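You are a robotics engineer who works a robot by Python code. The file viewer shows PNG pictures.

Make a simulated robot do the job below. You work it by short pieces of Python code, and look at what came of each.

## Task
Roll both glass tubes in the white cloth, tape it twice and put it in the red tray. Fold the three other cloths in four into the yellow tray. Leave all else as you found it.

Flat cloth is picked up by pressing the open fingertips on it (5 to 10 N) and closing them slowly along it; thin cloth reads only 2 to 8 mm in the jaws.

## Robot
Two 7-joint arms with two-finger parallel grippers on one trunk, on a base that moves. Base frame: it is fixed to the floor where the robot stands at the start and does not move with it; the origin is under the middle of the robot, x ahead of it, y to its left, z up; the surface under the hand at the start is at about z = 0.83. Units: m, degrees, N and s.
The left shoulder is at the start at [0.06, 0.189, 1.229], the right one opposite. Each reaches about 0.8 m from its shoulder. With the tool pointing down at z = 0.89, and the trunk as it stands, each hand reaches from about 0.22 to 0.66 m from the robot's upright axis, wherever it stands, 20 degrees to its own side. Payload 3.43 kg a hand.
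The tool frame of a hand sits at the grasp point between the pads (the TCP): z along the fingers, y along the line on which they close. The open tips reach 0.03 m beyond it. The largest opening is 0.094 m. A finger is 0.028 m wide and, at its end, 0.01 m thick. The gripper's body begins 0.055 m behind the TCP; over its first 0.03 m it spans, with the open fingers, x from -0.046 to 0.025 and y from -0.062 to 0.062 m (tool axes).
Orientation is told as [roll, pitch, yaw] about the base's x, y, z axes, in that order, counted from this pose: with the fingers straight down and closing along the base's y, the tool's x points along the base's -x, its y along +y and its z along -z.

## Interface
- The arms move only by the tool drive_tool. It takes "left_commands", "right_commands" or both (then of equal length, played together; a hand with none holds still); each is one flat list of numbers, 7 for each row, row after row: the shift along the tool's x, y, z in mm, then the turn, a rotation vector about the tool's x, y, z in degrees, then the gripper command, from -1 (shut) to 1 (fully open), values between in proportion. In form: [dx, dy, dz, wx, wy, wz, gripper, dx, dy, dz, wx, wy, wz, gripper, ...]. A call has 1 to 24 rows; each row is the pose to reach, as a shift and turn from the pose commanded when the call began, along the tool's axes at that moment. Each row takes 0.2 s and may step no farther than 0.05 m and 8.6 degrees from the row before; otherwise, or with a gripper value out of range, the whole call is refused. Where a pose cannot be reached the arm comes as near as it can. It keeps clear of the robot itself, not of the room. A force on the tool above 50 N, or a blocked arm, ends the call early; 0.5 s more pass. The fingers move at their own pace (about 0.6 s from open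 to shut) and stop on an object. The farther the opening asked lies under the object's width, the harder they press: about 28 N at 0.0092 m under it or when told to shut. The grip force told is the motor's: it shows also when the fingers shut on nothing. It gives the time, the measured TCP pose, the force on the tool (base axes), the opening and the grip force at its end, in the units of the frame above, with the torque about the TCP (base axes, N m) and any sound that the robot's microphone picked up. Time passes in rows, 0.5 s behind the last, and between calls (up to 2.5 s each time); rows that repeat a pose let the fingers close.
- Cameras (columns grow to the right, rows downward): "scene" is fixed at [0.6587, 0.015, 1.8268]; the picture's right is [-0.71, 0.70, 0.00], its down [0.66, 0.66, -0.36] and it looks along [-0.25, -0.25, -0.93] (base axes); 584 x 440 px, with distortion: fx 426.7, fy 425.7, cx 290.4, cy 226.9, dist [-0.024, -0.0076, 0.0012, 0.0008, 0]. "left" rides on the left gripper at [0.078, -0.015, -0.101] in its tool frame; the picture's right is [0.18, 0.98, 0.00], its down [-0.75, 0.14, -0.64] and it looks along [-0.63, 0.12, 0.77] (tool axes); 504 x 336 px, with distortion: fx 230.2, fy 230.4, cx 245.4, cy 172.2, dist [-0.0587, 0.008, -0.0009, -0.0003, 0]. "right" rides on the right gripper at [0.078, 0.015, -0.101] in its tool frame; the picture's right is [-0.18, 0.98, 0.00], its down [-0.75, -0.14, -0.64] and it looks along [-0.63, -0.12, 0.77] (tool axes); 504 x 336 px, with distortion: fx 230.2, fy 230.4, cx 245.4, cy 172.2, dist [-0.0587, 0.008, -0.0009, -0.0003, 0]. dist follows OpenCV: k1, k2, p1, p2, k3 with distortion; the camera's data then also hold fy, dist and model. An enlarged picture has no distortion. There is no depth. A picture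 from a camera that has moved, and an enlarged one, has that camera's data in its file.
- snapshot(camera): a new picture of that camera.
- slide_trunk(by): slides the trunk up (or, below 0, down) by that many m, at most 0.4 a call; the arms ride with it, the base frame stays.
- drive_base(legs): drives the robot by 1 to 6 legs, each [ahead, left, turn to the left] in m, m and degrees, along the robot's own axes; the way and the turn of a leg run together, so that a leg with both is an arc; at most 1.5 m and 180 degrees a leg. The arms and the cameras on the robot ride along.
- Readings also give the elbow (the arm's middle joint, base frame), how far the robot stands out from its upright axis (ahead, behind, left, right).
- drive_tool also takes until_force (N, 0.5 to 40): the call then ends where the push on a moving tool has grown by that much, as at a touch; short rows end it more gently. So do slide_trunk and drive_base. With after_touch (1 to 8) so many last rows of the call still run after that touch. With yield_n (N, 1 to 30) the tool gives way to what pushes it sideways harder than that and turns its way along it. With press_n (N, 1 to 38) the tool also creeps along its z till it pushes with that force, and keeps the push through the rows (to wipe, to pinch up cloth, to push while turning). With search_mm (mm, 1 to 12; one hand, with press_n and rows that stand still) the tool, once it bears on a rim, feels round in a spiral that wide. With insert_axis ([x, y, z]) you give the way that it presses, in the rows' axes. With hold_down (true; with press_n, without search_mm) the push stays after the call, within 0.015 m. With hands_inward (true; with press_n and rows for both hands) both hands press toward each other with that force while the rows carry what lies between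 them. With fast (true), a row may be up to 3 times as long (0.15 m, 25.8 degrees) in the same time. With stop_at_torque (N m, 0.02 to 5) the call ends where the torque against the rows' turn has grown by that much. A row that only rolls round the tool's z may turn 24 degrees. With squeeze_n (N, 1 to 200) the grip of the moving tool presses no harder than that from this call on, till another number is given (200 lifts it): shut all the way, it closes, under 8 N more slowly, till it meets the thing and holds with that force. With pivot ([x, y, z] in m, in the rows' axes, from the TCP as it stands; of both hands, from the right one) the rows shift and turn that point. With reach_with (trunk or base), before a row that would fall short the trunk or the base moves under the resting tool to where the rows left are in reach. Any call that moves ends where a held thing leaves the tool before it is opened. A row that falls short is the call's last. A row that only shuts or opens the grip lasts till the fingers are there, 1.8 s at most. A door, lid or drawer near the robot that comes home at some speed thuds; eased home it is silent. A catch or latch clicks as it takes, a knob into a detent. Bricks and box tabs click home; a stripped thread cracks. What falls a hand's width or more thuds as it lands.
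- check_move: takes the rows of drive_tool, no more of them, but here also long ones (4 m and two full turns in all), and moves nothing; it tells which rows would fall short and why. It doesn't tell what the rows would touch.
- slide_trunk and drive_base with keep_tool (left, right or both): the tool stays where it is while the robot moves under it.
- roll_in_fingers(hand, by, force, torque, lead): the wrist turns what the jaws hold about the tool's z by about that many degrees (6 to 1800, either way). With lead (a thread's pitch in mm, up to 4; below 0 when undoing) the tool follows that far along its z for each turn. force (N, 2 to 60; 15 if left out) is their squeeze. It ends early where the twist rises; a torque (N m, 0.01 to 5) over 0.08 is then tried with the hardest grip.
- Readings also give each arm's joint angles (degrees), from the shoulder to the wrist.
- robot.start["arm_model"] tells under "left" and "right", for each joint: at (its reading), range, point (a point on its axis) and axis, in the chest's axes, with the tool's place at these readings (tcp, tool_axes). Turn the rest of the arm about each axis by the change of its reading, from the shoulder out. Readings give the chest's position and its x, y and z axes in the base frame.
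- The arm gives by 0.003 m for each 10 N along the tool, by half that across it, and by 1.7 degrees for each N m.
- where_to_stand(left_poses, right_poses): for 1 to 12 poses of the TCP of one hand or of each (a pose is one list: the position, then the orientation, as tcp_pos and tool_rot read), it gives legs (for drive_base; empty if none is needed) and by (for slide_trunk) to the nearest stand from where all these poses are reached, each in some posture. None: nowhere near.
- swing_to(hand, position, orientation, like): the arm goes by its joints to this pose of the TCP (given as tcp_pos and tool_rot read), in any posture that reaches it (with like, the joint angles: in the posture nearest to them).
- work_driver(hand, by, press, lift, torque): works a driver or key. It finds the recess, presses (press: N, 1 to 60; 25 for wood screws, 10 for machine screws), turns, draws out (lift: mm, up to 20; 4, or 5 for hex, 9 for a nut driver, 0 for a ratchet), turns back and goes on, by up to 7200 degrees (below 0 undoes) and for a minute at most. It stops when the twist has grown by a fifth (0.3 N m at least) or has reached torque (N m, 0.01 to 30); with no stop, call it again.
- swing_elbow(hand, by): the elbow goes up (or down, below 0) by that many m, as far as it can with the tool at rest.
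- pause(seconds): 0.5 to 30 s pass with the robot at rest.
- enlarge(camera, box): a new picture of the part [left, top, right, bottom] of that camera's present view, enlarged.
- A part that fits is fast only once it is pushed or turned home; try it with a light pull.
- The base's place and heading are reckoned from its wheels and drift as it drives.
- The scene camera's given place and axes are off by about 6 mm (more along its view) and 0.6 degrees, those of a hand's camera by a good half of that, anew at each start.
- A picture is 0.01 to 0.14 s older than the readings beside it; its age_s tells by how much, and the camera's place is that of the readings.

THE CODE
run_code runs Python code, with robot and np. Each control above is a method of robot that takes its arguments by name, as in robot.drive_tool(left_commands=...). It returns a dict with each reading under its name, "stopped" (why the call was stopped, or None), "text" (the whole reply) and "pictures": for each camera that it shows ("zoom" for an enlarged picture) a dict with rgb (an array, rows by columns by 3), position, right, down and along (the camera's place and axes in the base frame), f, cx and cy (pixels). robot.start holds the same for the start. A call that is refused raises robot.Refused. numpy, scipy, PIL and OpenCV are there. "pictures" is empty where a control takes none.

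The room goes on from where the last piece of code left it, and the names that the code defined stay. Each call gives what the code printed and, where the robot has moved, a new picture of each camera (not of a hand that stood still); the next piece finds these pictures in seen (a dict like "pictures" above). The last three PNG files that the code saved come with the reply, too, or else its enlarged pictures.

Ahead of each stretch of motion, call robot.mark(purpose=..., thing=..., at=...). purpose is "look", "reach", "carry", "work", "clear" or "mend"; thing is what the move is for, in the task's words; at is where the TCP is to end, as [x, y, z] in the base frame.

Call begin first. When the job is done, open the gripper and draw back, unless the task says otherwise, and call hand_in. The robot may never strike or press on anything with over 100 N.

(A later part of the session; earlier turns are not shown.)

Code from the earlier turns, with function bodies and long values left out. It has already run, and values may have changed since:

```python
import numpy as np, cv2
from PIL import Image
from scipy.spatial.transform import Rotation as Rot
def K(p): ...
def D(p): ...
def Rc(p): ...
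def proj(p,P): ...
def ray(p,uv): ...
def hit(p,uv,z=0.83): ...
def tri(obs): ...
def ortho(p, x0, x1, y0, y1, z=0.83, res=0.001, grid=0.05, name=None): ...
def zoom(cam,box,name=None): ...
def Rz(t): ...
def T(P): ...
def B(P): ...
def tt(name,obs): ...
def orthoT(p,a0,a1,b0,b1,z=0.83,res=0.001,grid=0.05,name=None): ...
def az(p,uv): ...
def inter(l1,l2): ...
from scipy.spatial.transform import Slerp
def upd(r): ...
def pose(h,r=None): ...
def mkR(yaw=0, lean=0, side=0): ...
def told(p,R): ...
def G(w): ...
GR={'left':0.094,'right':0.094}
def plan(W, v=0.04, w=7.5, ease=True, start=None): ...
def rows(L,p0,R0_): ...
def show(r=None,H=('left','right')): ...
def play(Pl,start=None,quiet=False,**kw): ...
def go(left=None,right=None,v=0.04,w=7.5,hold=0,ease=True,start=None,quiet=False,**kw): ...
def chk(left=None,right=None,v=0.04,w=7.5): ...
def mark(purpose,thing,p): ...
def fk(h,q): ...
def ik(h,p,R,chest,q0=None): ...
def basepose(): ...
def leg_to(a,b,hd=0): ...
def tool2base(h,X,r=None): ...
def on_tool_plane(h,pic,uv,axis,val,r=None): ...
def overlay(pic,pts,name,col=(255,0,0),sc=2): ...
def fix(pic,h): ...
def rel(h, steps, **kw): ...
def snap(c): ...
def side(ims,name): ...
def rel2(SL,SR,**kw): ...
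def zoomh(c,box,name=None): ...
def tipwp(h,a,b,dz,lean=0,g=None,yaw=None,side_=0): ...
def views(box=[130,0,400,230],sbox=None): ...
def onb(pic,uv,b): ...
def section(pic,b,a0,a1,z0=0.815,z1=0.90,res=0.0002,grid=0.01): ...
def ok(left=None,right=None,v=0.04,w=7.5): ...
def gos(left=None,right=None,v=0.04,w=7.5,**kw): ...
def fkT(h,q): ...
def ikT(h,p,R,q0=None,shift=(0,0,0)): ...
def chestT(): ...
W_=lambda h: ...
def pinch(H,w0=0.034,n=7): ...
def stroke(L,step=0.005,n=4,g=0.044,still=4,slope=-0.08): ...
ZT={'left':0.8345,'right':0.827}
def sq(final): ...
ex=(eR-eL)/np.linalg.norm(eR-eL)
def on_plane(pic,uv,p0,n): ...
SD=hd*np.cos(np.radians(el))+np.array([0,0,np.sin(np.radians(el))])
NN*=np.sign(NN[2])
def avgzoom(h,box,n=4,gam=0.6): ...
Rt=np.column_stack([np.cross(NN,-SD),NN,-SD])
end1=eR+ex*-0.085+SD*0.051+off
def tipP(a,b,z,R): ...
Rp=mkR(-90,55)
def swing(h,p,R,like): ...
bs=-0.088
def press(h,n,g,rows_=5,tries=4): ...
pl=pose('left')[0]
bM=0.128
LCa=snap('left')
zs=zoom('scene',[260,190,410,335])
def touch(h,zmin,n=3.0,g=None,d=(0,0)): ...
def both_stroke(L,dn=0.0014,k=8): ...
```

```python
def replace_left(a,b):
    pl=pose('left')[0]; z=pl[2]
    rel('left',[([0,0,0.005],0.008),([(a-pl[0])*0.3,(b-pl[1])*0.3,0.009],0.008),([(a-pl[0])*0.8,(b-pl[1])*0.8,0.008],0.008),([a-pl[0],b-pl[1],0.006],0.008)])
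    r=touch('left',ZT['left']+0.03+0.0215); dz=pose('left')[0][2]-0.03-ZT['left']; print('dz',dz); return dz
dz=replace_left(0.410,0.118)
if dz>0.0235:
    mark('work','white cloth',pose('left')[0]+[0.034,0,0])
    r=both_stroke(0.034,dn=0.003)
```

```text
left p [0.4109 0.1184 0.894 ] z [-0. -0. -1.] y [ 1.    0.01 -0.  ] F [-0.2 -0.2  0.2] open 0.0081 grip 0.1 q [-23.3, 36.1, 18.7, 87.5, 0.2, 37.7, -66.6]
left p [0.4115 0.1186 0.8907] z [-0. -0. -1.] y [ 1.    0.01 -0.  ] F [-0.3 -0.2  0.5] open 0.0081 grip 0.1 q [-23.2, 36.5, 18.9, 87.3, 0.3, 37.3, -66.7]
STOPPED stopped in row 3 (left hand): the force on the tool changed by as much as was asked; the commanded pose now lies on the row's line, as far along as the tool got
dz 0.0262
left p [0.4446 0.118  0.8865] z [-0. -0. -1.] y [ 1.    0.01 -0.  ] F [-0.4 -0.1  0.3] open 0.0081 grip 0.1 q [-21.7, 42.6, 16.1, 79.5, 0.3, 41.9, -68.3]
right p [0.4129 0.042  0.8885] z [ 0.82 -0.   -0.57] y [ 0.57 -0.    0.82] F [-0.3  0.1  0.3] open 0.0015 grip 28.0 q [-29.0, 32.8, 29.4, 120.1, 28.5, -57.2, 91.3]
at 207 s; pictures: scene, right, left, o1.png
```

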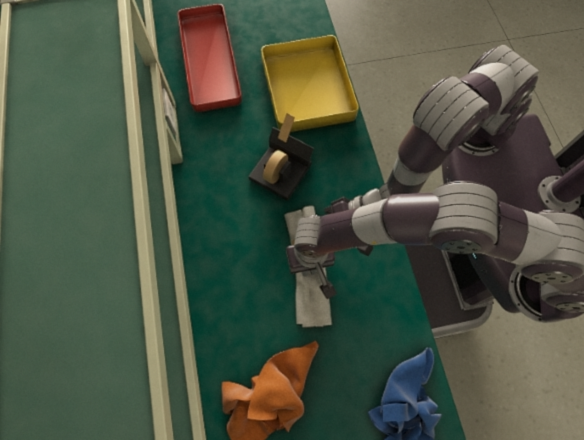

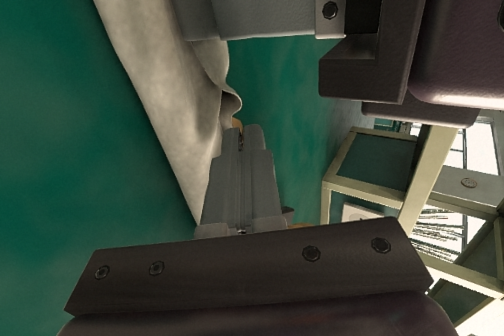

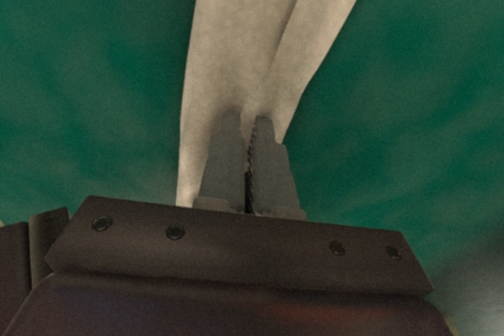

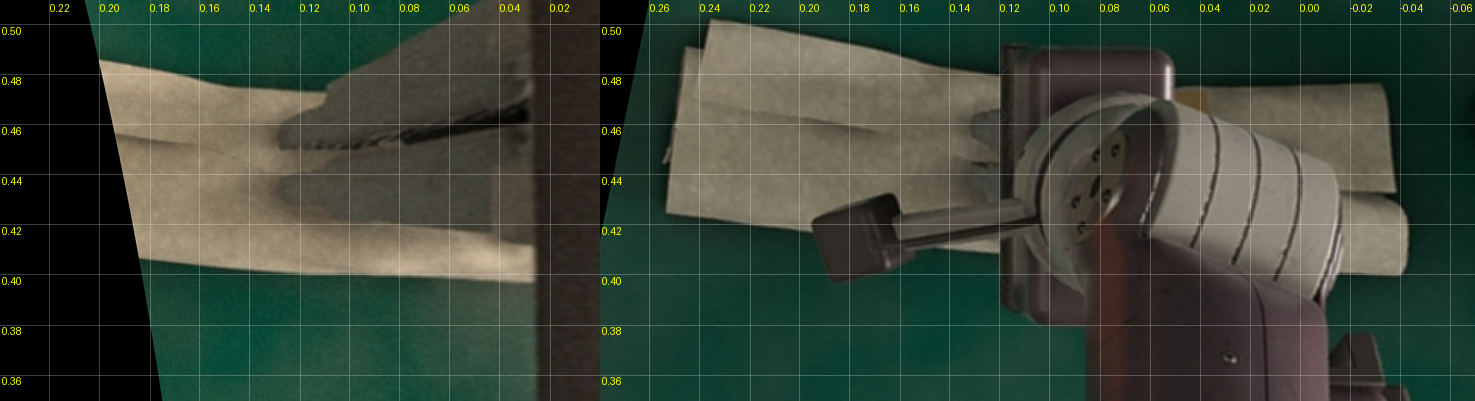

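```python
dz=replace_left(0.411,0.118)
def look2():
    LCa=snap('left'); zs=zoom('scene',[260,190,410,335])
    side([orthoT(LCa,0.35,0.52,0.0,0.24,z=0.848,res=0.0004,grid=0.02),orthoT(zs,0.35,0.52,-0.07,0.28,z=0.845,res=0.0004,grid=0.02)],'o1.png')
if dz>0.0235:
    mark('work','white cloth',pose('left')[0]+[0.028,0,0])
    r=rel('left',[([0,0,-0.0025],0.008)]+[([0.0035*i,0,-0.0025],0.008) for i in range(1,9)])
look2(); zr=zoomh('right',[130,0,340,220],'z1.png')
```

```text
left p [0.4107 0.1185 0.8931] z [-0. -0. -1.] y [ 1.    0.01 -0.  ] F [-0.3 -0.3  0.1] open 0.0081 grip 0.1 q [-23.2, 35.9, 19.1, 87.4, 0.3, 37.5, -66.6]
left p [0.4119 0.1176 0.8905] z [-0. -0. -1.] y [ 1.    0.01 -0.  ] F [-0.3 -0.3  0.8] open 0.0081 grip 0.1 q [-23.3, 36.5, 19.1, 86.9, 0.3, 37.4, -66.6]
STOPPED stopped in row 3 (left hand): the force on the tool changed by as much as was asked; the commanded pose now lies on the row's line, as far along as the tool got
dz 0.025999999999999912
left p [0.4396 0.118  0.8904] z [-0.   -0.01 -1.  ] y [ 1.  0. -0.] F [-0.2 -0.4  7.7] open 0.0077 grip 0.0 q [-21.8, 41.3, 16.6, 80.6, 0.5, 41.5, -68.4]
at 212 s; pictures: scene, left, o1.png, z1.png
```

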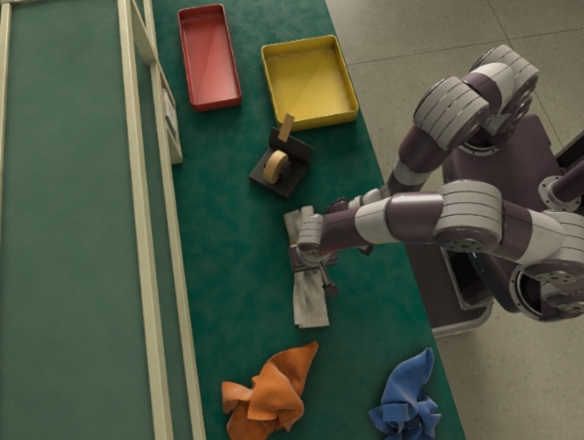

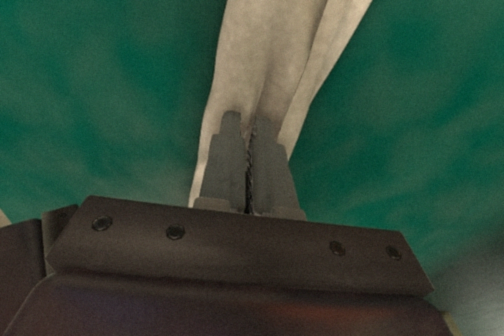

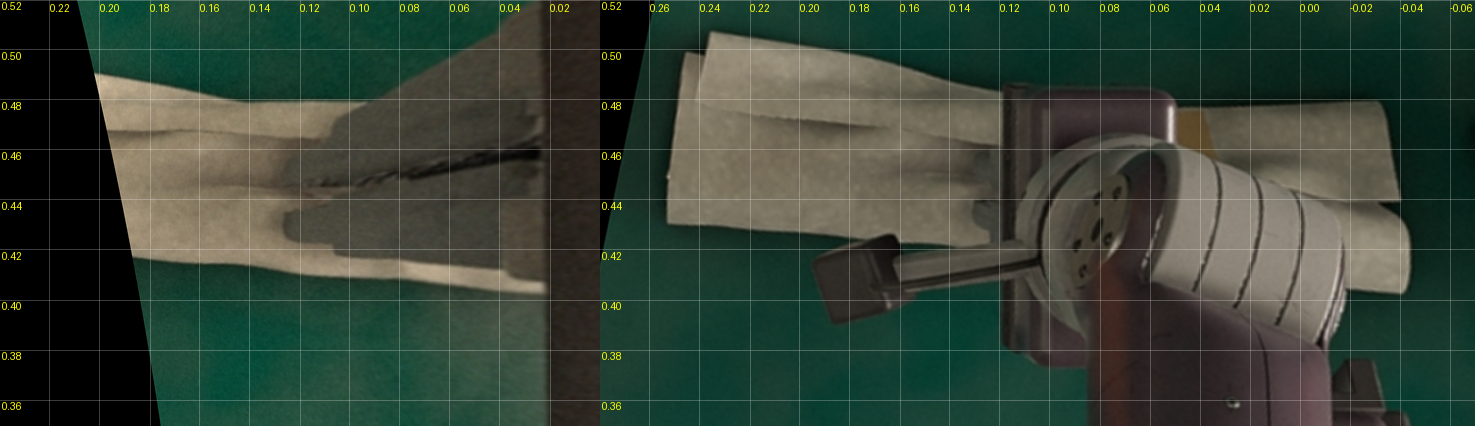

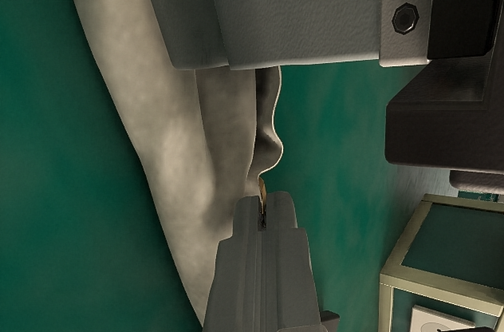

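```python
pl=pose('left')[0]; bM=0.120
mark('work','white cloth',tipwp('left',0.437,bM,0.006)[0])
r=gos([(pl+[0,0,0.014],None,0.008),tipwp('left',0.445,bM,0.046,0,0.094,-92),tipwp('left',0.445,bM,0.03,0,0.094,-92),tipwp('left',0.445,bM,0.003,0,0.094,-92)],v=0.014)
ws=[0.085,0.078,0.072,0.066,0.061,0.056,0.052,0.052,0.052]
fr=[max(0,min(1,(0.072-w)/0.02)) for w in ws]
SL=[([-0.008*f,0,0.003*f],w) for f,w in zip(fr,ws)]
SR=[([-0.029*min(1,(i+1)/8),0,0],0.0) for i in range(9)]
r=rel2(SL,SR)
look2(); zr=zoomh('right',[130,0,340,220],'z1.png')
```

```text
8 rows: every row is in reach
left p [0.4448 0.1202 0.8657] z [-0.  0. -1.] y [ 1.   -0.03 -0.  ] F [-0.6 -0.7  3.1] open 0.0935 grip 0.1 q [-21.5, 44.7, 17.4, 78.4, -0.1, 39.6, -70.2]
left p [0.437  0.1201 0.8676] z [-0.  0. -1.] y [ 1.   -0.03 -0.  ] F [-0.6 -0.7  0.5] open 0.0521 grip 0.3 q [-21.9, 43.1, 18.1, 80.3, 0.0, 38.7, -69.9]
right p [0.3833 0.0423 0.8884] z [ 0.82 -0.   -0.57] y [ 0.57 -0.    0.82] F [0.2 0.5 0.2] open 0.0015 grip 28.0 q [-32.4, 30.9, 32.0, 123.7, 30.5, -61.0, 94.1]
at 216 s; pictures: scene, right, left, o1.png, z1.png
```

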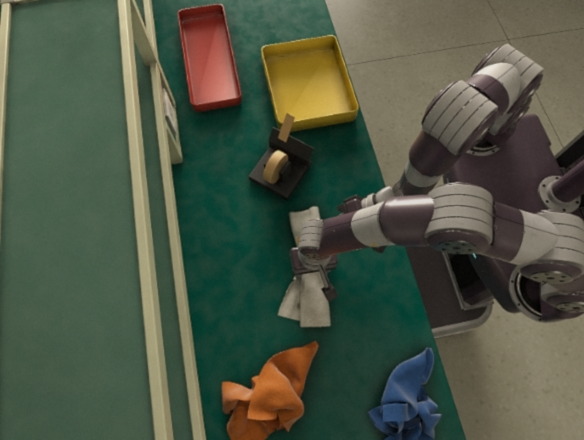

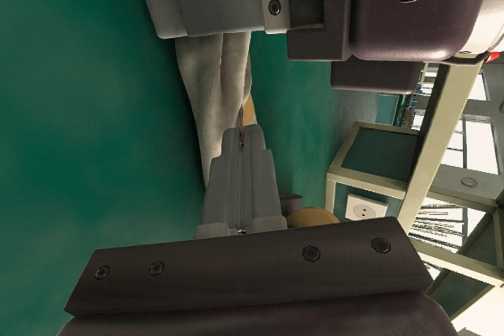

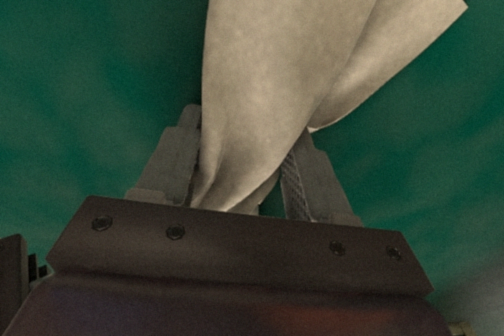

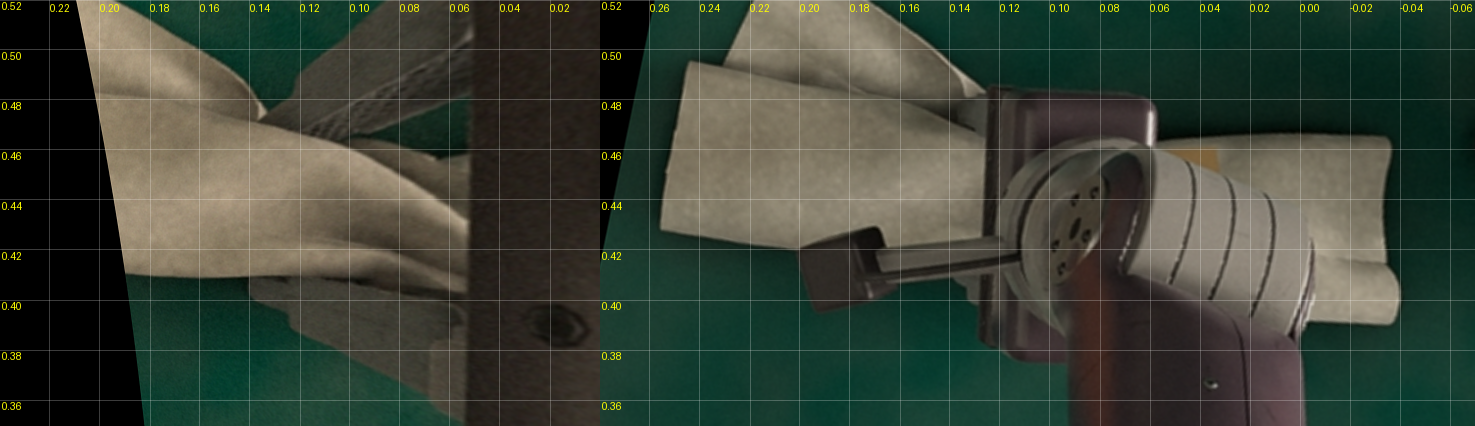

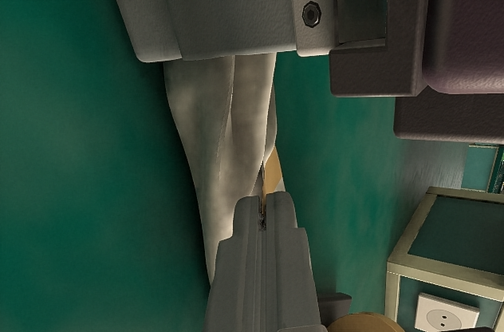

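```python
pl=pose('left')[0]
mark('mend','white cloth',tipwp('left',0.46,0.23,0.08)[0])
r=gos([(pl+[0.001,0,0.008],None,0.06),(pl+[0.003,0.005,0.045],None,0.06),tipwp('left',0.46,0.24,0.085,0,0.034,-90)],v=[0.01,0.018,0.03])
LCa=snap('left'); zs=zoom('scene',[255,190,405,340],'z2.png')
side([orthoT(LCa,0.36,0.58,0.0,0.30,z=0.84,res=0.0005,grid=0.02),orthoT(zs,0.36,0.58,-0.07,0.30,z=0.84,res=0.0005,grid=0.02)],'o1.png')
zr=zoomh('right',[130,0,340,220],'z1.png')
```

```text
9 rows: every row is in reach
left p [0.4596 0.2407 0.9498] z [ 0. -0. -1.] y [1. 0. 0.] F [-0.3 -0.3  0.2] open 0.033 grip 0.1 q [-6.4, 33.1, 15.4, 84.0, 0.2, 47.3, -83.8]
at 218 s; pictures: scene, left, z2.png, o1.png, z1.png
```

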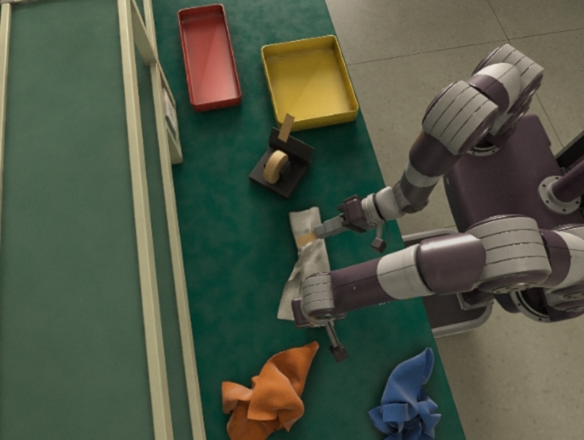

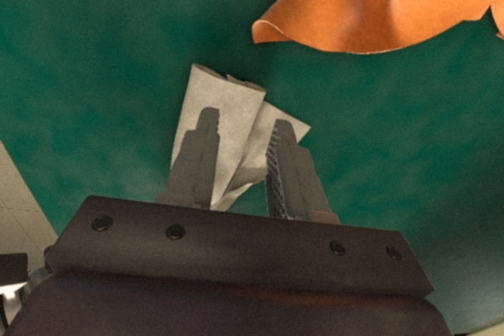

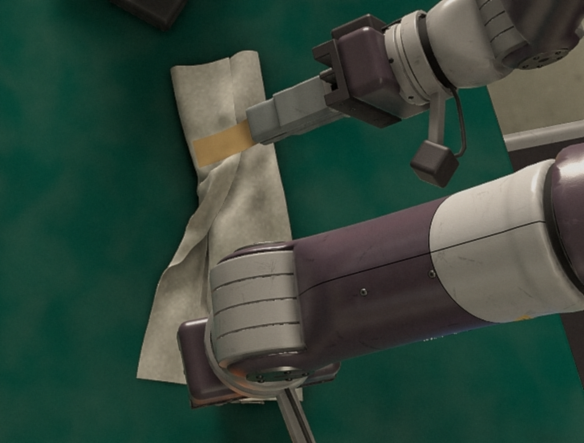

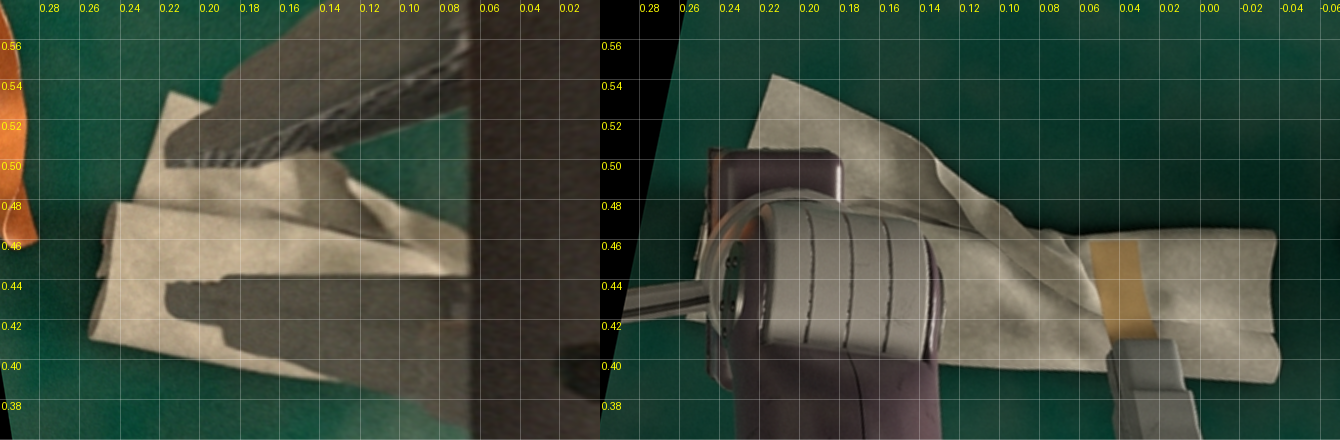

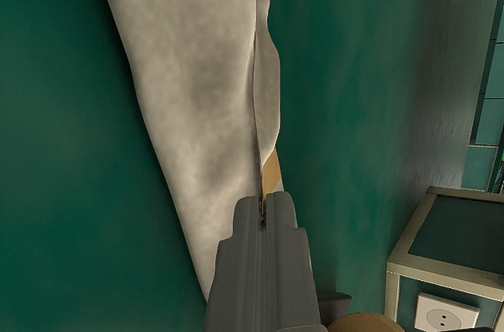

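```python
mark('reach','white cloth',tipwp('left',0.408,0.108,0.026)[0])
Wl=[tipwp('left',0.42,0.16,0.06,0,0.012,-94),tipwp('left',0.408,0.112,0.045,0,0.008,-95),tipwp('left',0.408,0.108,0.033,0,0.008,-95)]
r=gos(Wl,v=[0.03,0.025,0.012])
r=touch('left',ZT['left']+0.03+0.0205); print('dz',pose('left')[0][2]-0.03-ZT['left'])
RCa=snap('right'); zr=zoomh('right',[150,20,330,200],'z1.png')
look2()
orthoT(RCa,0.35,0.50,-0.06,0.14,z=0.84,res=0.0003,grid=0.02,name='o2.png');
```

```text
8 rows: every row is in reach
left p [0.4081 0.1078 0.8968] z [-0.  0. -1.] y [ 1.   -0.08 -0.  ] F [-0.5 -0.3  0.3] open 0.0079 grip 0.1 q [-24.8, 35.4, 19.9, 86.1, -0.1, 38.6, -70.1]
left p [0.4079 0.1082 0.8901] z [-0.  0. -1.] y [ 1.   -0.08 -0.  ] F [-0.6 -0.2  0.6] open 0.0079 grip 0.1 q [-24.7, 36.0, 20.3, 85.9, -0.1, 37.8, -70.1]
STOPPED stopped in row 4 (left hand): the force on the tool changed by as much as was asked; the commanded pose now lies on the row's line, as far along as the tool got
dz 0.025599999999999956
at 222 s; pictures: scene, left, z1.png, o1.png, o2.png
```

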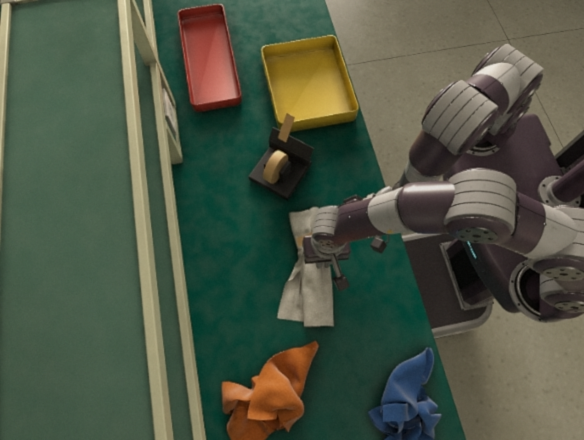

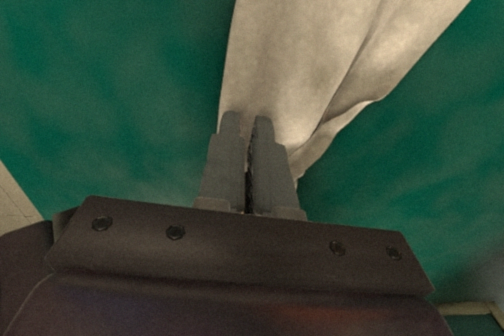

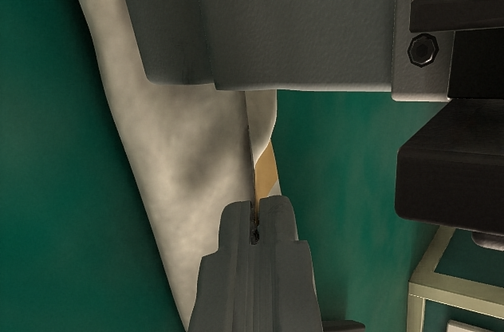

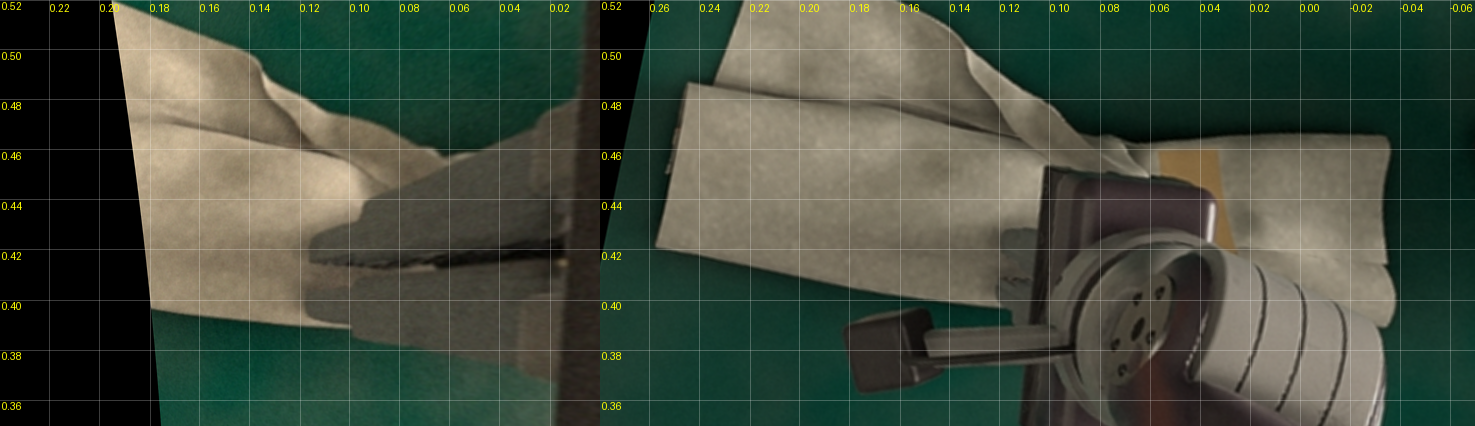

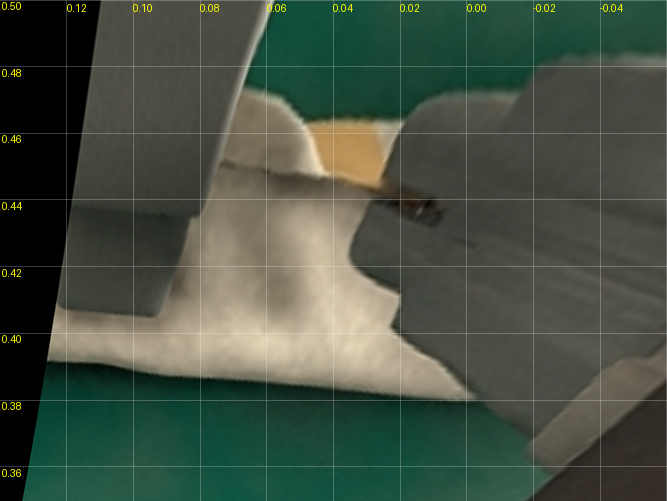

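```python
r=rel('left',[([0,0,-0.0015],0.008),([0,0,-0.003],0.008)])
pr=pose('right')[0]; tip=pr+pose('right')[1][:,2]*0.03; print(tip)
mark('work','tape',tipP(0.395,tip[1],0.858,Rp))
r=gos(right=[(tipP(0.400,tip[1],0.868,Rp),None,None),(tipP(0.395,tip[1],0.863,Rp),None,None),(tipP(0.394,tip[1],0.855,Rp),None,None)],v=0.004,ease=False,until_force=2.0)
show(); zr=zoomh('right',[170,40,310,170],'z1.png'); zl=zoomh('left',[150,60,380,220],'z2.png')
```

```text
left p [0.4083 0.1074 0.8898] z [ 0. -0. -1.] y [ 1.   -0.08  0.  ] F [-0.6  0.7  6.4] open 0.0079 grip 0.1 q [-24.8, 36.2, 20.3, 85.8, -0.1, 37.5, -70.0]
[0.4075 0.0421 0.8716]
7 rows: every row is in reach
right p [0.3697 0.0426 0.8727] z [ 0.82 -0.   -0.57] y [ 0.57 -0.    0.82] F [ 0.3 -0.3  0.5] open 0.0015 grip 28.1 q [-34.2, 33.2, 34.6, 122.9, 31.1, -64.3, 96.7]
left p [0.4083 0.1074 0.8897] z [ 0. -0. -1.] y [ 1.   -0.08  0.  ] F [-1.2  0.3  6.3] open 0.0077 grip 0.1 q [-24.8, 36.1, 20.3, 85.9, -0.1, 37.5, -70.0]
right p [0.3697 0.0426 0.8727] z [ 0.82 -0.   -0.57] y [ 0.57 -0.    0.82] F [ 0.3 -0.3  0.5] open 0.0015 grip 28.1 q [-34.2, 33.2, 34.6, 122.9, 31.1, -64.3, 96.7]
at 224 s; pictures: scene, right, z1.png, z2.png
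```

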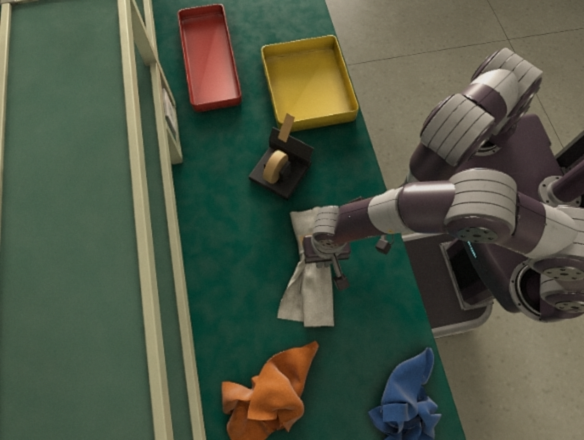

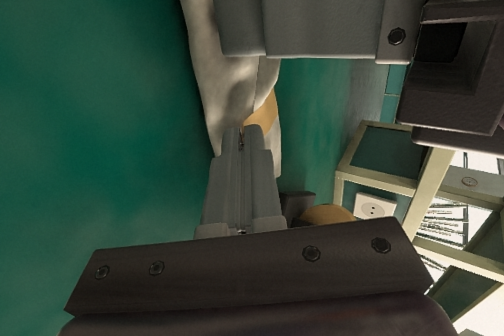

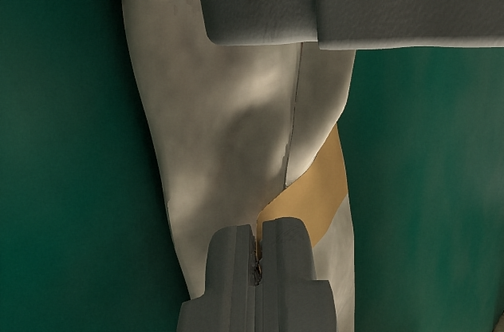

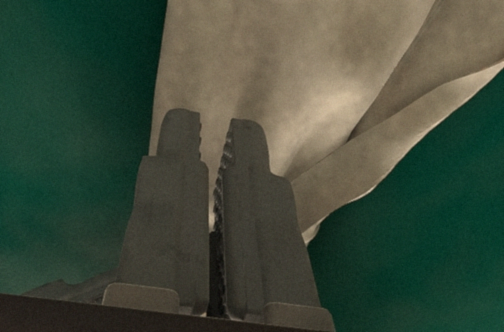

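```python
mark('clear','tape',pose('right')[0]+[-0.03,0,0.002])
r=rel('right',[([0.003,0,0.005],0.018),([0.003,0,0.005],0.018)])
zr=zoomh('right',[170,40,310,190],'z1.png')
r=rel('right',[([-0.003*i,0,-0.0006*i],0.018) for i in range(1,6)])
zr=zoomh('right',[170,40,310,190],'z2.png')
```

```text
right p [0.3729 0.0422 0.8776] z [ 0.82 -0.   -0.57] y [ 0.57 -0.    0.82] F [-0.2 -0.   0.2] open 0.0176 grip 0.0 q [-33.7, 32.3, 34.0, 123.3, 30.9, -63.4, 96.0]
right p [0.3582 0.042  0.8747] z [ 0.82 -0.   -0.57] y [ 0.57 -0.    0.82] F [0.6 0.3 0.2] open 0.0174 grip 0.1 q [-35.7, 32.2, 35.6, 124.4, 32.0, -65.5, 97.9]
at 227 s; pictures: scene, right, z1.png, z2.png
```

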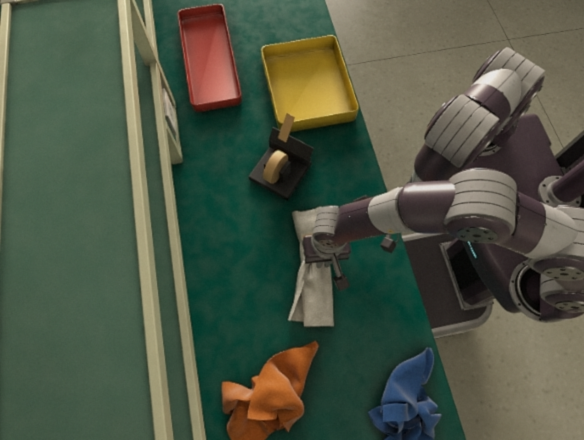

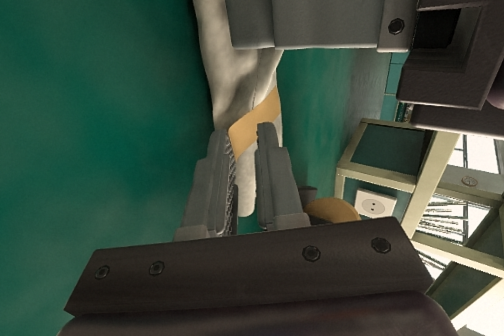

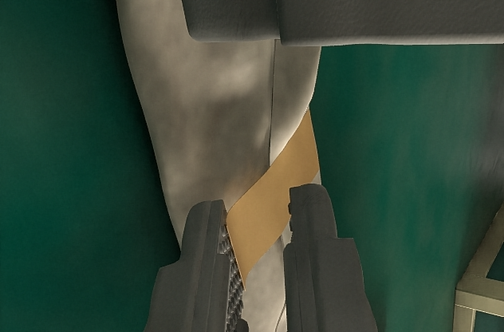

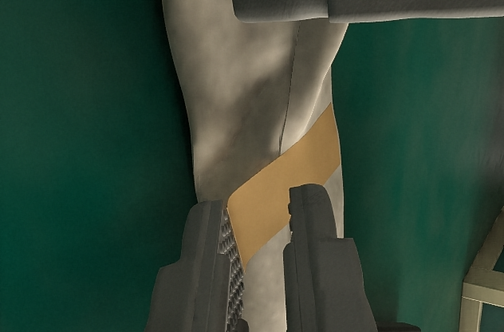

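```python
r=rel('right',[([-0.003*i,0,-0.0005*i],0.018) for i in range(1,5)])
zr=zoomh('right',[170,40,310,190],'z2.png'); look2(); show()
```

```text
right p [0.3457 0.0418 0.8722] z [ 0.82 -0.   -0.57] y [ 0.57 -0.    0.82] F [0.  0.  0.4] open 0.0176 grip 0.0 q [-37.6, 32.1, 36.9, 125.3, 33.2, -67.0, 99.6]
left p [0.4081 0.1073 0.8897] z [ 0. -0. -1.] y [ 1.   -0.08  0.  ] F [-1.   0.1  6.7] open 0.0077 grip 0.1 q [-24.8, 36.2, 20.3, 85.8, 0.0, 37.5, -70.1]
right p [0.3457 0.0418 0.8722] z [ 0.82 -0.   -0.57] y [ 0.57 -0.    0.82] F [0.  0.  0.4] open 0.0176 grip 0.0 q [-37.6, 32.1, 36.9, 125.3, 33.2, -67.0, 99.6]
at 228 s; pictures: scene, right, z2.png, o1.png
```

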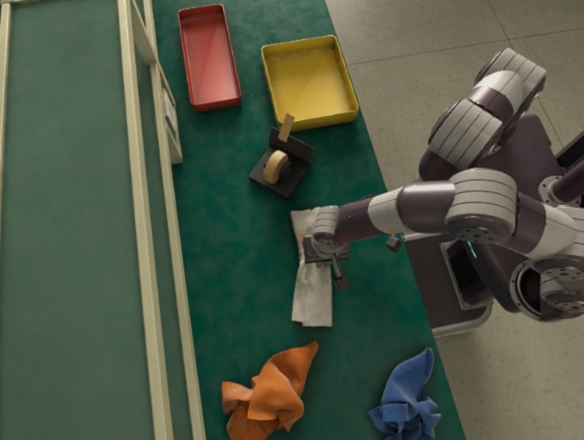

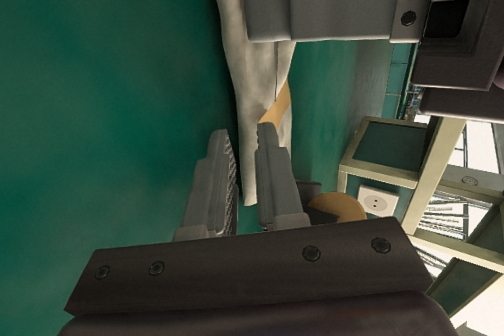

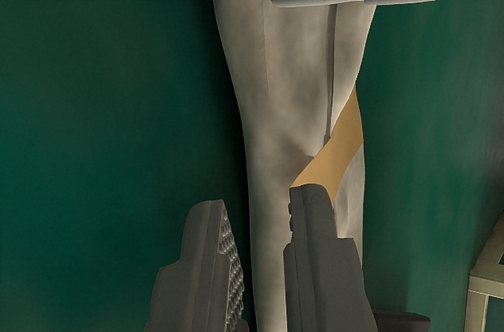

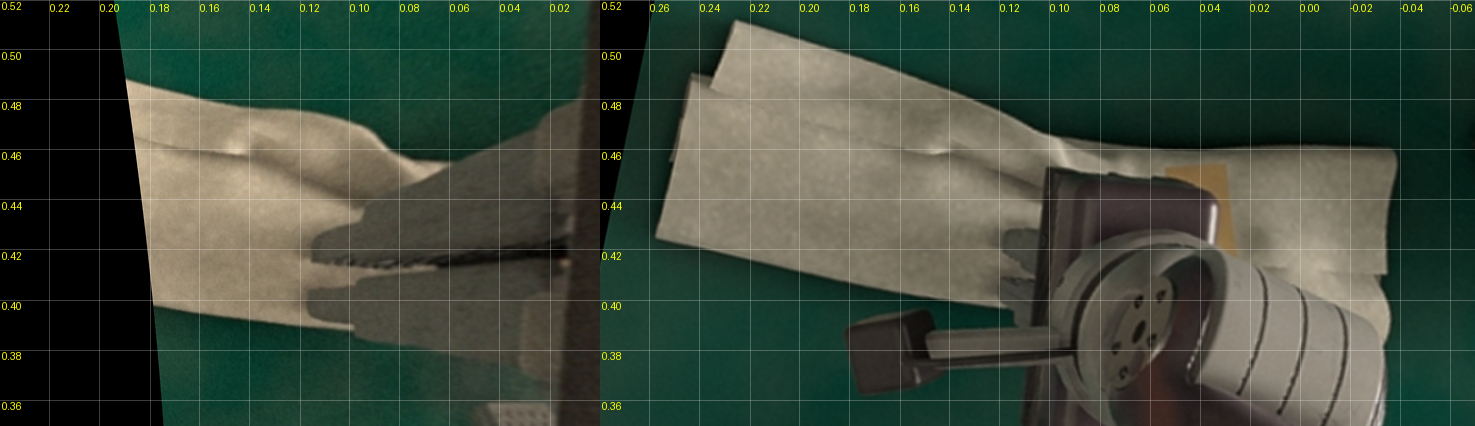

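```python
pl,pr=pose('left')[0],pose('right')[0]
pre1=end1+SD*0.055
Wr=[(pr+[-0.012,-0.012,0.035],None,0.02),([0.365,bs+0.02,0.975],mkR(-90,55),0.02),([0.38,bs,1.005],mkR(-90,50),0.025),([0.375,bs,1.025],mkR(-90,33),0.03),([0.36,bs,1.045],mkR(-90,15),0.03)]
Wl=[(pl+[0,0,0.014],None,None),tipwp('left',0.406,0.10,0.05,0,0.008,-94),tipwp('left',0.404,0.07,0.05,0,0.008,-93),tipwp('left',0.403,0.048,0.044,0,0.008,-92),tipwp('left',0.403,0.043,0.036,0,0.008,-92)]
mark('reach','tape',pre1)
r=gos(Wl,Wr,v=0.035)
zl=zoomh('left',[130,20,380,220],'z2.png'); 
orthoT(snap('left'),0.35,0.49,-0.06,0.13,z=0.858,res=0.0003,grid=0.02,name='o1.png');
```

```text
12 rows: every row is in reach
left p [0.4022 0.0429 0.8978] z [-0.  0. -1.] y [ 1.   -0.04 -0.  ] F [-0.3 -0.3 -0.1] open 0.0079 grip 0.0 q [-32.2, 41.8, 13.9, 82.0, 0.1, 42.4, -60.4]
right p [ 0.3604 -0.087   1.0442] z [ 0.26 -0.   -0.97] y [ 0.97 -0.    0.26] F [-0.1  0.1  0. ] open 0.0297 grip 0.1 q [-0.1, 3.7, 9.1, 121.6, -0.3, 30.7, 90.5]
at 232 s; pictures: scene, right, left, z2.png, o1.png
```

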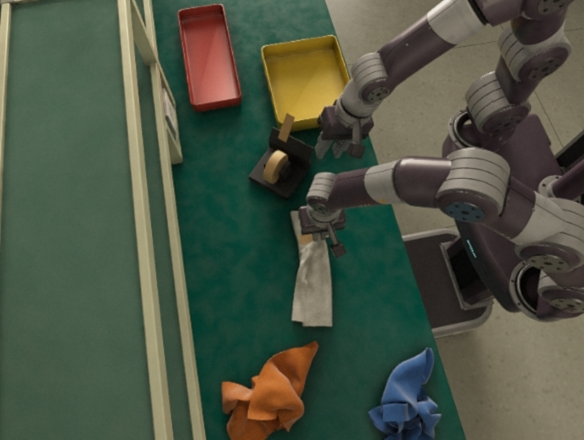

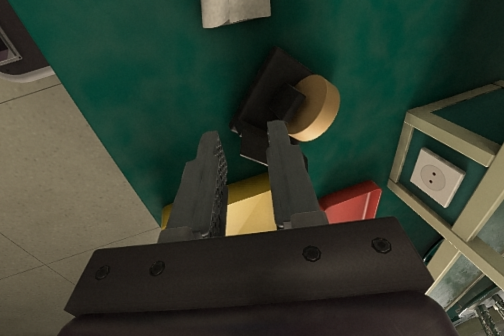

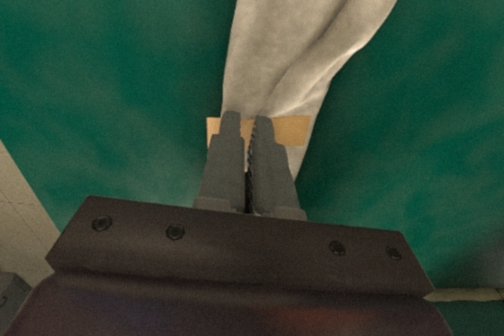

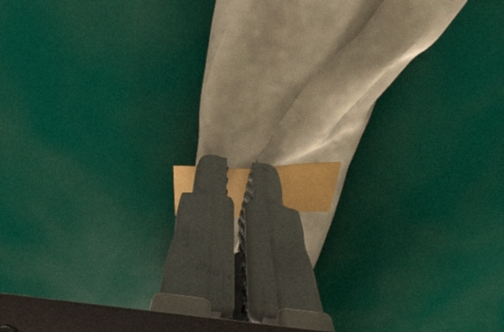

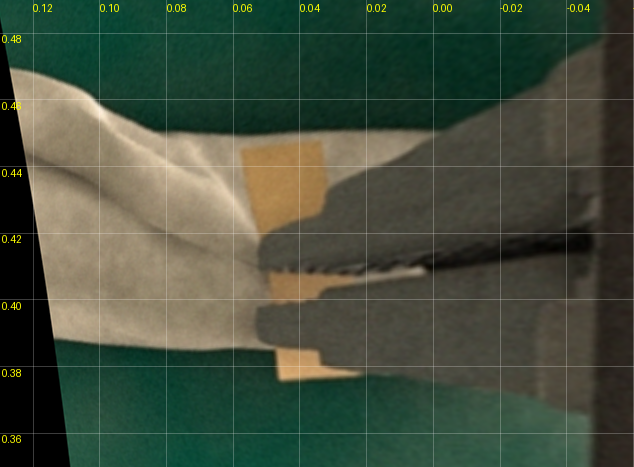

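```python
mark('work','tape',tipwp('left',0.401,0.04,0.025)[0])
r=touch('left',ZT['left']+0.03+0.019,n=6,d=(-0.002,-0.004)); print('dz',pose('left')[0][2]-0.03-ZT['left'])
pl=pose('left')[0]
Wl=[(pl+[0,0,0.02],None,None),tipwp('left',0.43,0.13,0.07,0,0.012,-95),tipwp('left',0.45,0.22,0.085,0,0.02,-97)]
Wr=[([0.355,-0.13,1.05],mkR(-72,19,10),None),([0.375,-0.235,1.04],Slerp([0,1],Rot.from_matrix([mkR(-90,15),Rt]))(0.85).as_matrix(),None),(pre1,Rt,0.03)]
mark('reach','tape',pre1)
r=gos(Wl,Wr,v=[0.03,0.035,0.025])
zr=zoomh('right',[205,60,305,195])
overlay(zr,[B(end1+ex*s*0.012-SD*l) for s in(-1,1) for l in (0,0.051)],'z1.png',sc=2)
LCa=snap('left'); zs=zoom('scene',[255,190,405,340])
side([orthoT(LCa,0.36,0.56,0.0,0.30,z=0.85,res=0.0005,grid=0.02),orthoT(zs,0.36,0.56,-0.07,0.30,z=0.845,res=0.0005,grid=0.02)],'o1.png')
```

```text
left p [0.4017 0.0386 0.8907] z [-0.  0. -1.] y [ 1.   -0.04 -0.  ] F [-0.4 -0.1  1.5] open 0.0079 grip 0.0 q [-32.8, 42.8, 14.1, 81.4, 0.0, 41.8, -59.8]
STOPPED stopped in row 5 (left hand): the force on the tool changed by as much as was asked; the commanded pose now lies on the row's line, as far along as the tool got
dz 0.0262
11 rows: every row is in reach
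left p [0.4481 0.2198 0.9496] z [ 0.01  0.   -1.  ] y [ 0.99 -0.12  0.01] F [-0.6 -0.3  0.1] open 0.0198 grip 0.0 q [-9.3, 32.3, 14.1, 88.0, -0.5, 45.1, -87.2]
right p [ 0.3918 -0.2686  0.9946] z [ 0.39  0.42 -0.82] y [0.56 0.6  0.58] F [-0.5  0.   0.6] open 0.0297 grip 0.0 q [41.7, 23.6, 18.5, 95.9, 47.0, 51.9, -31.9]
at 237 s; pictures: scene, right, left, z1.png, o1.png
```

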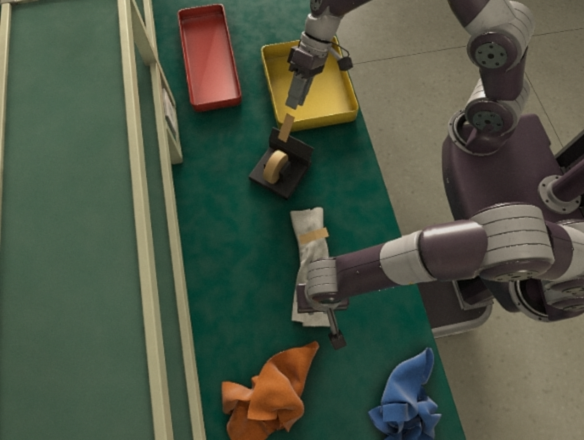

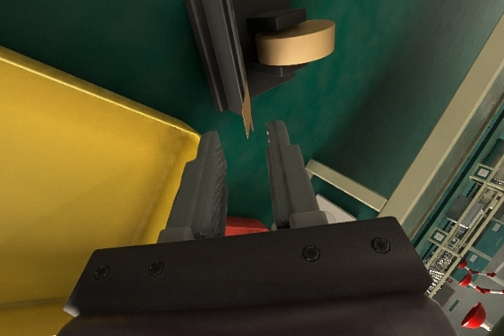

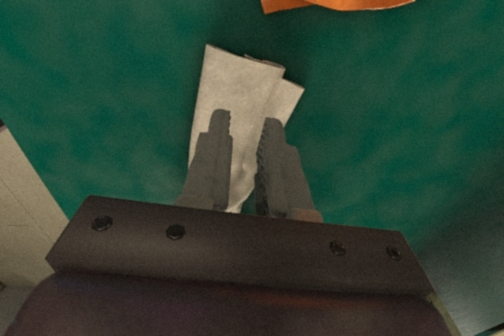

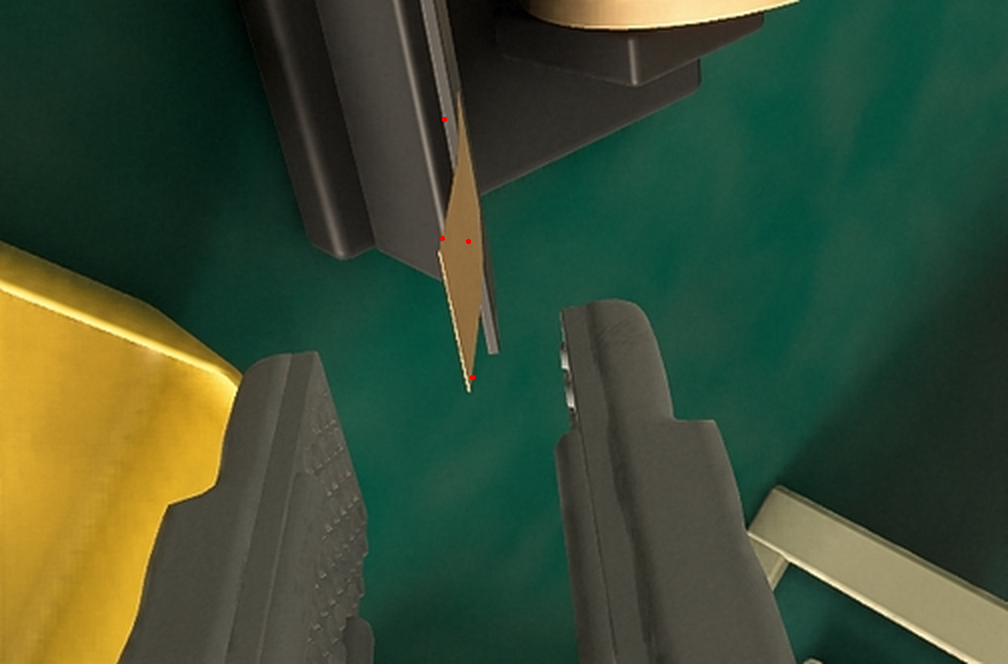

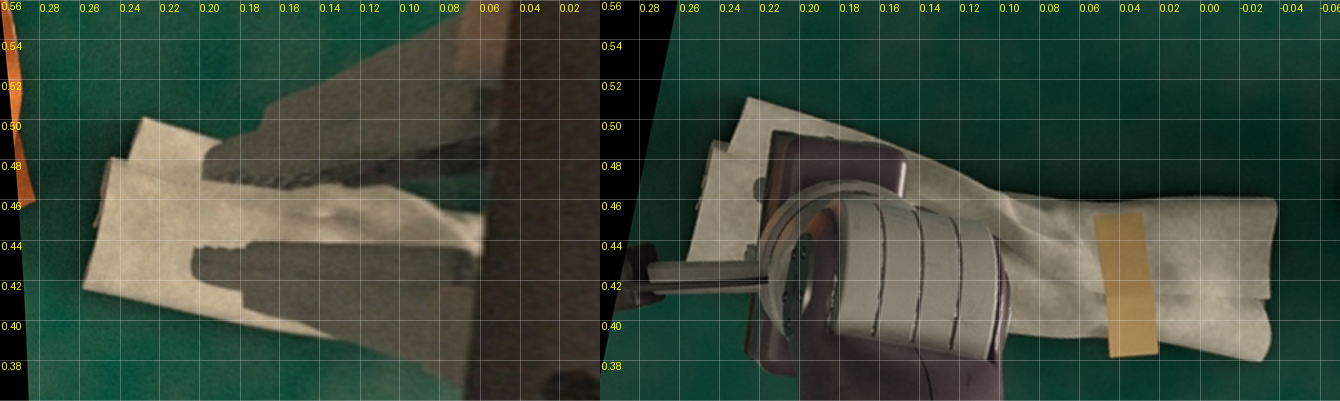

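```python
zl=zoomh('left',[170,20,340,220],'z1.png')
g1=end1+SD*0.017
mark('reach','tape',g1)
r=gos(right=[(g1+SD*0.012,Rt,0.02),(g1,Rt,0.016)],v=0.012)
r=rel('right',[([0,0,0],0.0),([0,0,0],0.0)],squeeze_n=200)
mark('carry','tape',[0.37,bs,1.045])
r=gos(right=[(g1-SD*0.002+NN*0.012,None,None),(g1-SD*0.006+NN*0.026,None,None),(g1-SD*0.006+NN*0.040,None,None),(g1+SD*0.025+NN*0.05,None,None),([0.40,-0.19,1.055],None,None),([0.36,-0.115,1.065],mkR(-68,19,11),None),([0.36,bs,1.05],mkR(-90,15),None)],v=[0.008,0.008,0.008,0.015,0.035,0.035,0.035])
zr=zoomh('right',[170,20,330,195],'z2.png')
```

```text
5 rows: every row is in reach
right p [ 0.407  -0.2531  0.9636] z [ 0.39  0.42 -0.82] y [0.56 0.6  0.58] F [-0.5 -0.1  0.3] open 0.0176 grip 0.0 q [38.6, 26.3, 21.1, 95.1, 51.2, 47.3, -34.9]
right p [ 0.4074 -0.2528  0.9639] z [ 0.39  0.41 -0.82] y [0.56 0.6  0.57] F [-0.2  1.6  0.3] open 0.0015 grip 27.9 q [38.4, 26.2, 21.0, 95.2, 50.8, 47.0, -34.4]
17 rows: every row is in reach
right p [ 0.3588 -0.0892  1.0502] z [ 0.26  0.01 -0.96] y [0.96 0.01 0.26] F [-0.1 -0.2  0.2] open 0.0015 grip 28.2 q [0.8, 2.0, 10.2, 120.9, 1.3, 31.7, 87.9]
at 244 s; pictures: scene, right, z1.png, z2.png
```

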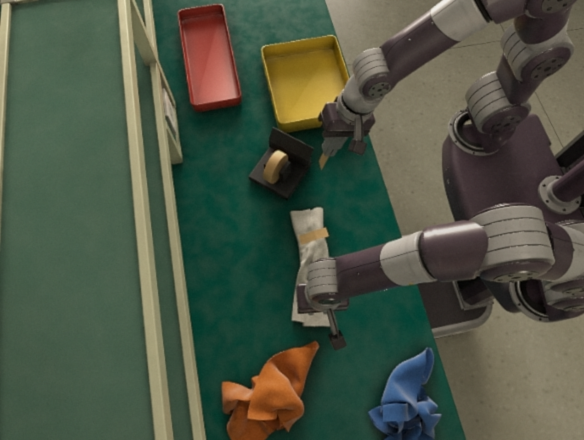

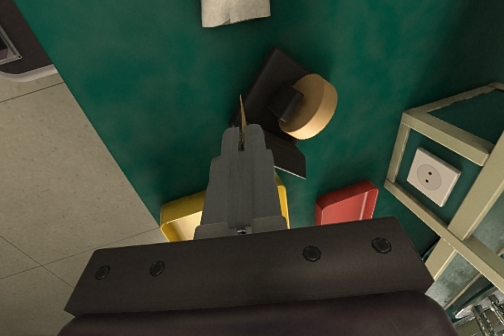

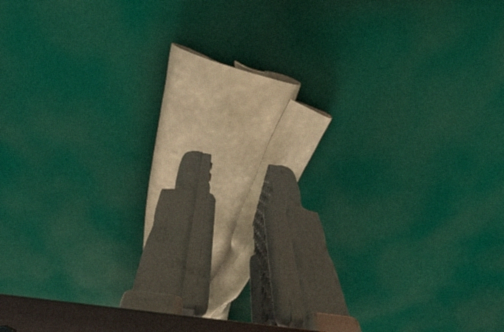

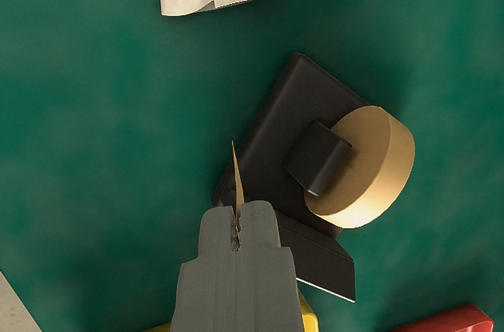

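```python
mark('carry','tape',pose('right')[0]+[0,0.11,0])
r=upd(robot.drive_base(legs=[[0.0,0.11,0]])); show(); print(basepose())
zs=zoom('scene',[270,195,375,335],'z2.png'); zs2=zoom('scene',[280,275,350,335],'z3.png')
zl=zoomh('left',[170,90,320,215]); Image.fromarray(zl['rgb'][::-1,::-1]).resize((1008,664),Image.LANCZOS).save('z1.png')
```

```text
left p [0.4487 0.3341 0.9497] z [ 0.01  0.   -1.  ] y [ 0.99 -0.12  0.01] F [-0.7 -0.4  0. ] open 0.0198 grip 0.0 q [-9.2, 32.5, 14.0, 87.8, -0.2, 45.3, -87.5]
right p [0.3591 0.0242 1.0503] z [ 0.26  0.01 -0.97] y [0.96 0.01 0.26] F [-0.4 -0.   0.2] open 0.0015 grip 27.9 q [0.7, 2.0, 10.2, 121.0, 1.2, 31.6, 88.0]
(array([-0.0488,  0.2137]), np.float64(0.06226381912601653))
at 245 s; pictures: scene, right, left, z2.png, z3.png, z1.png
```

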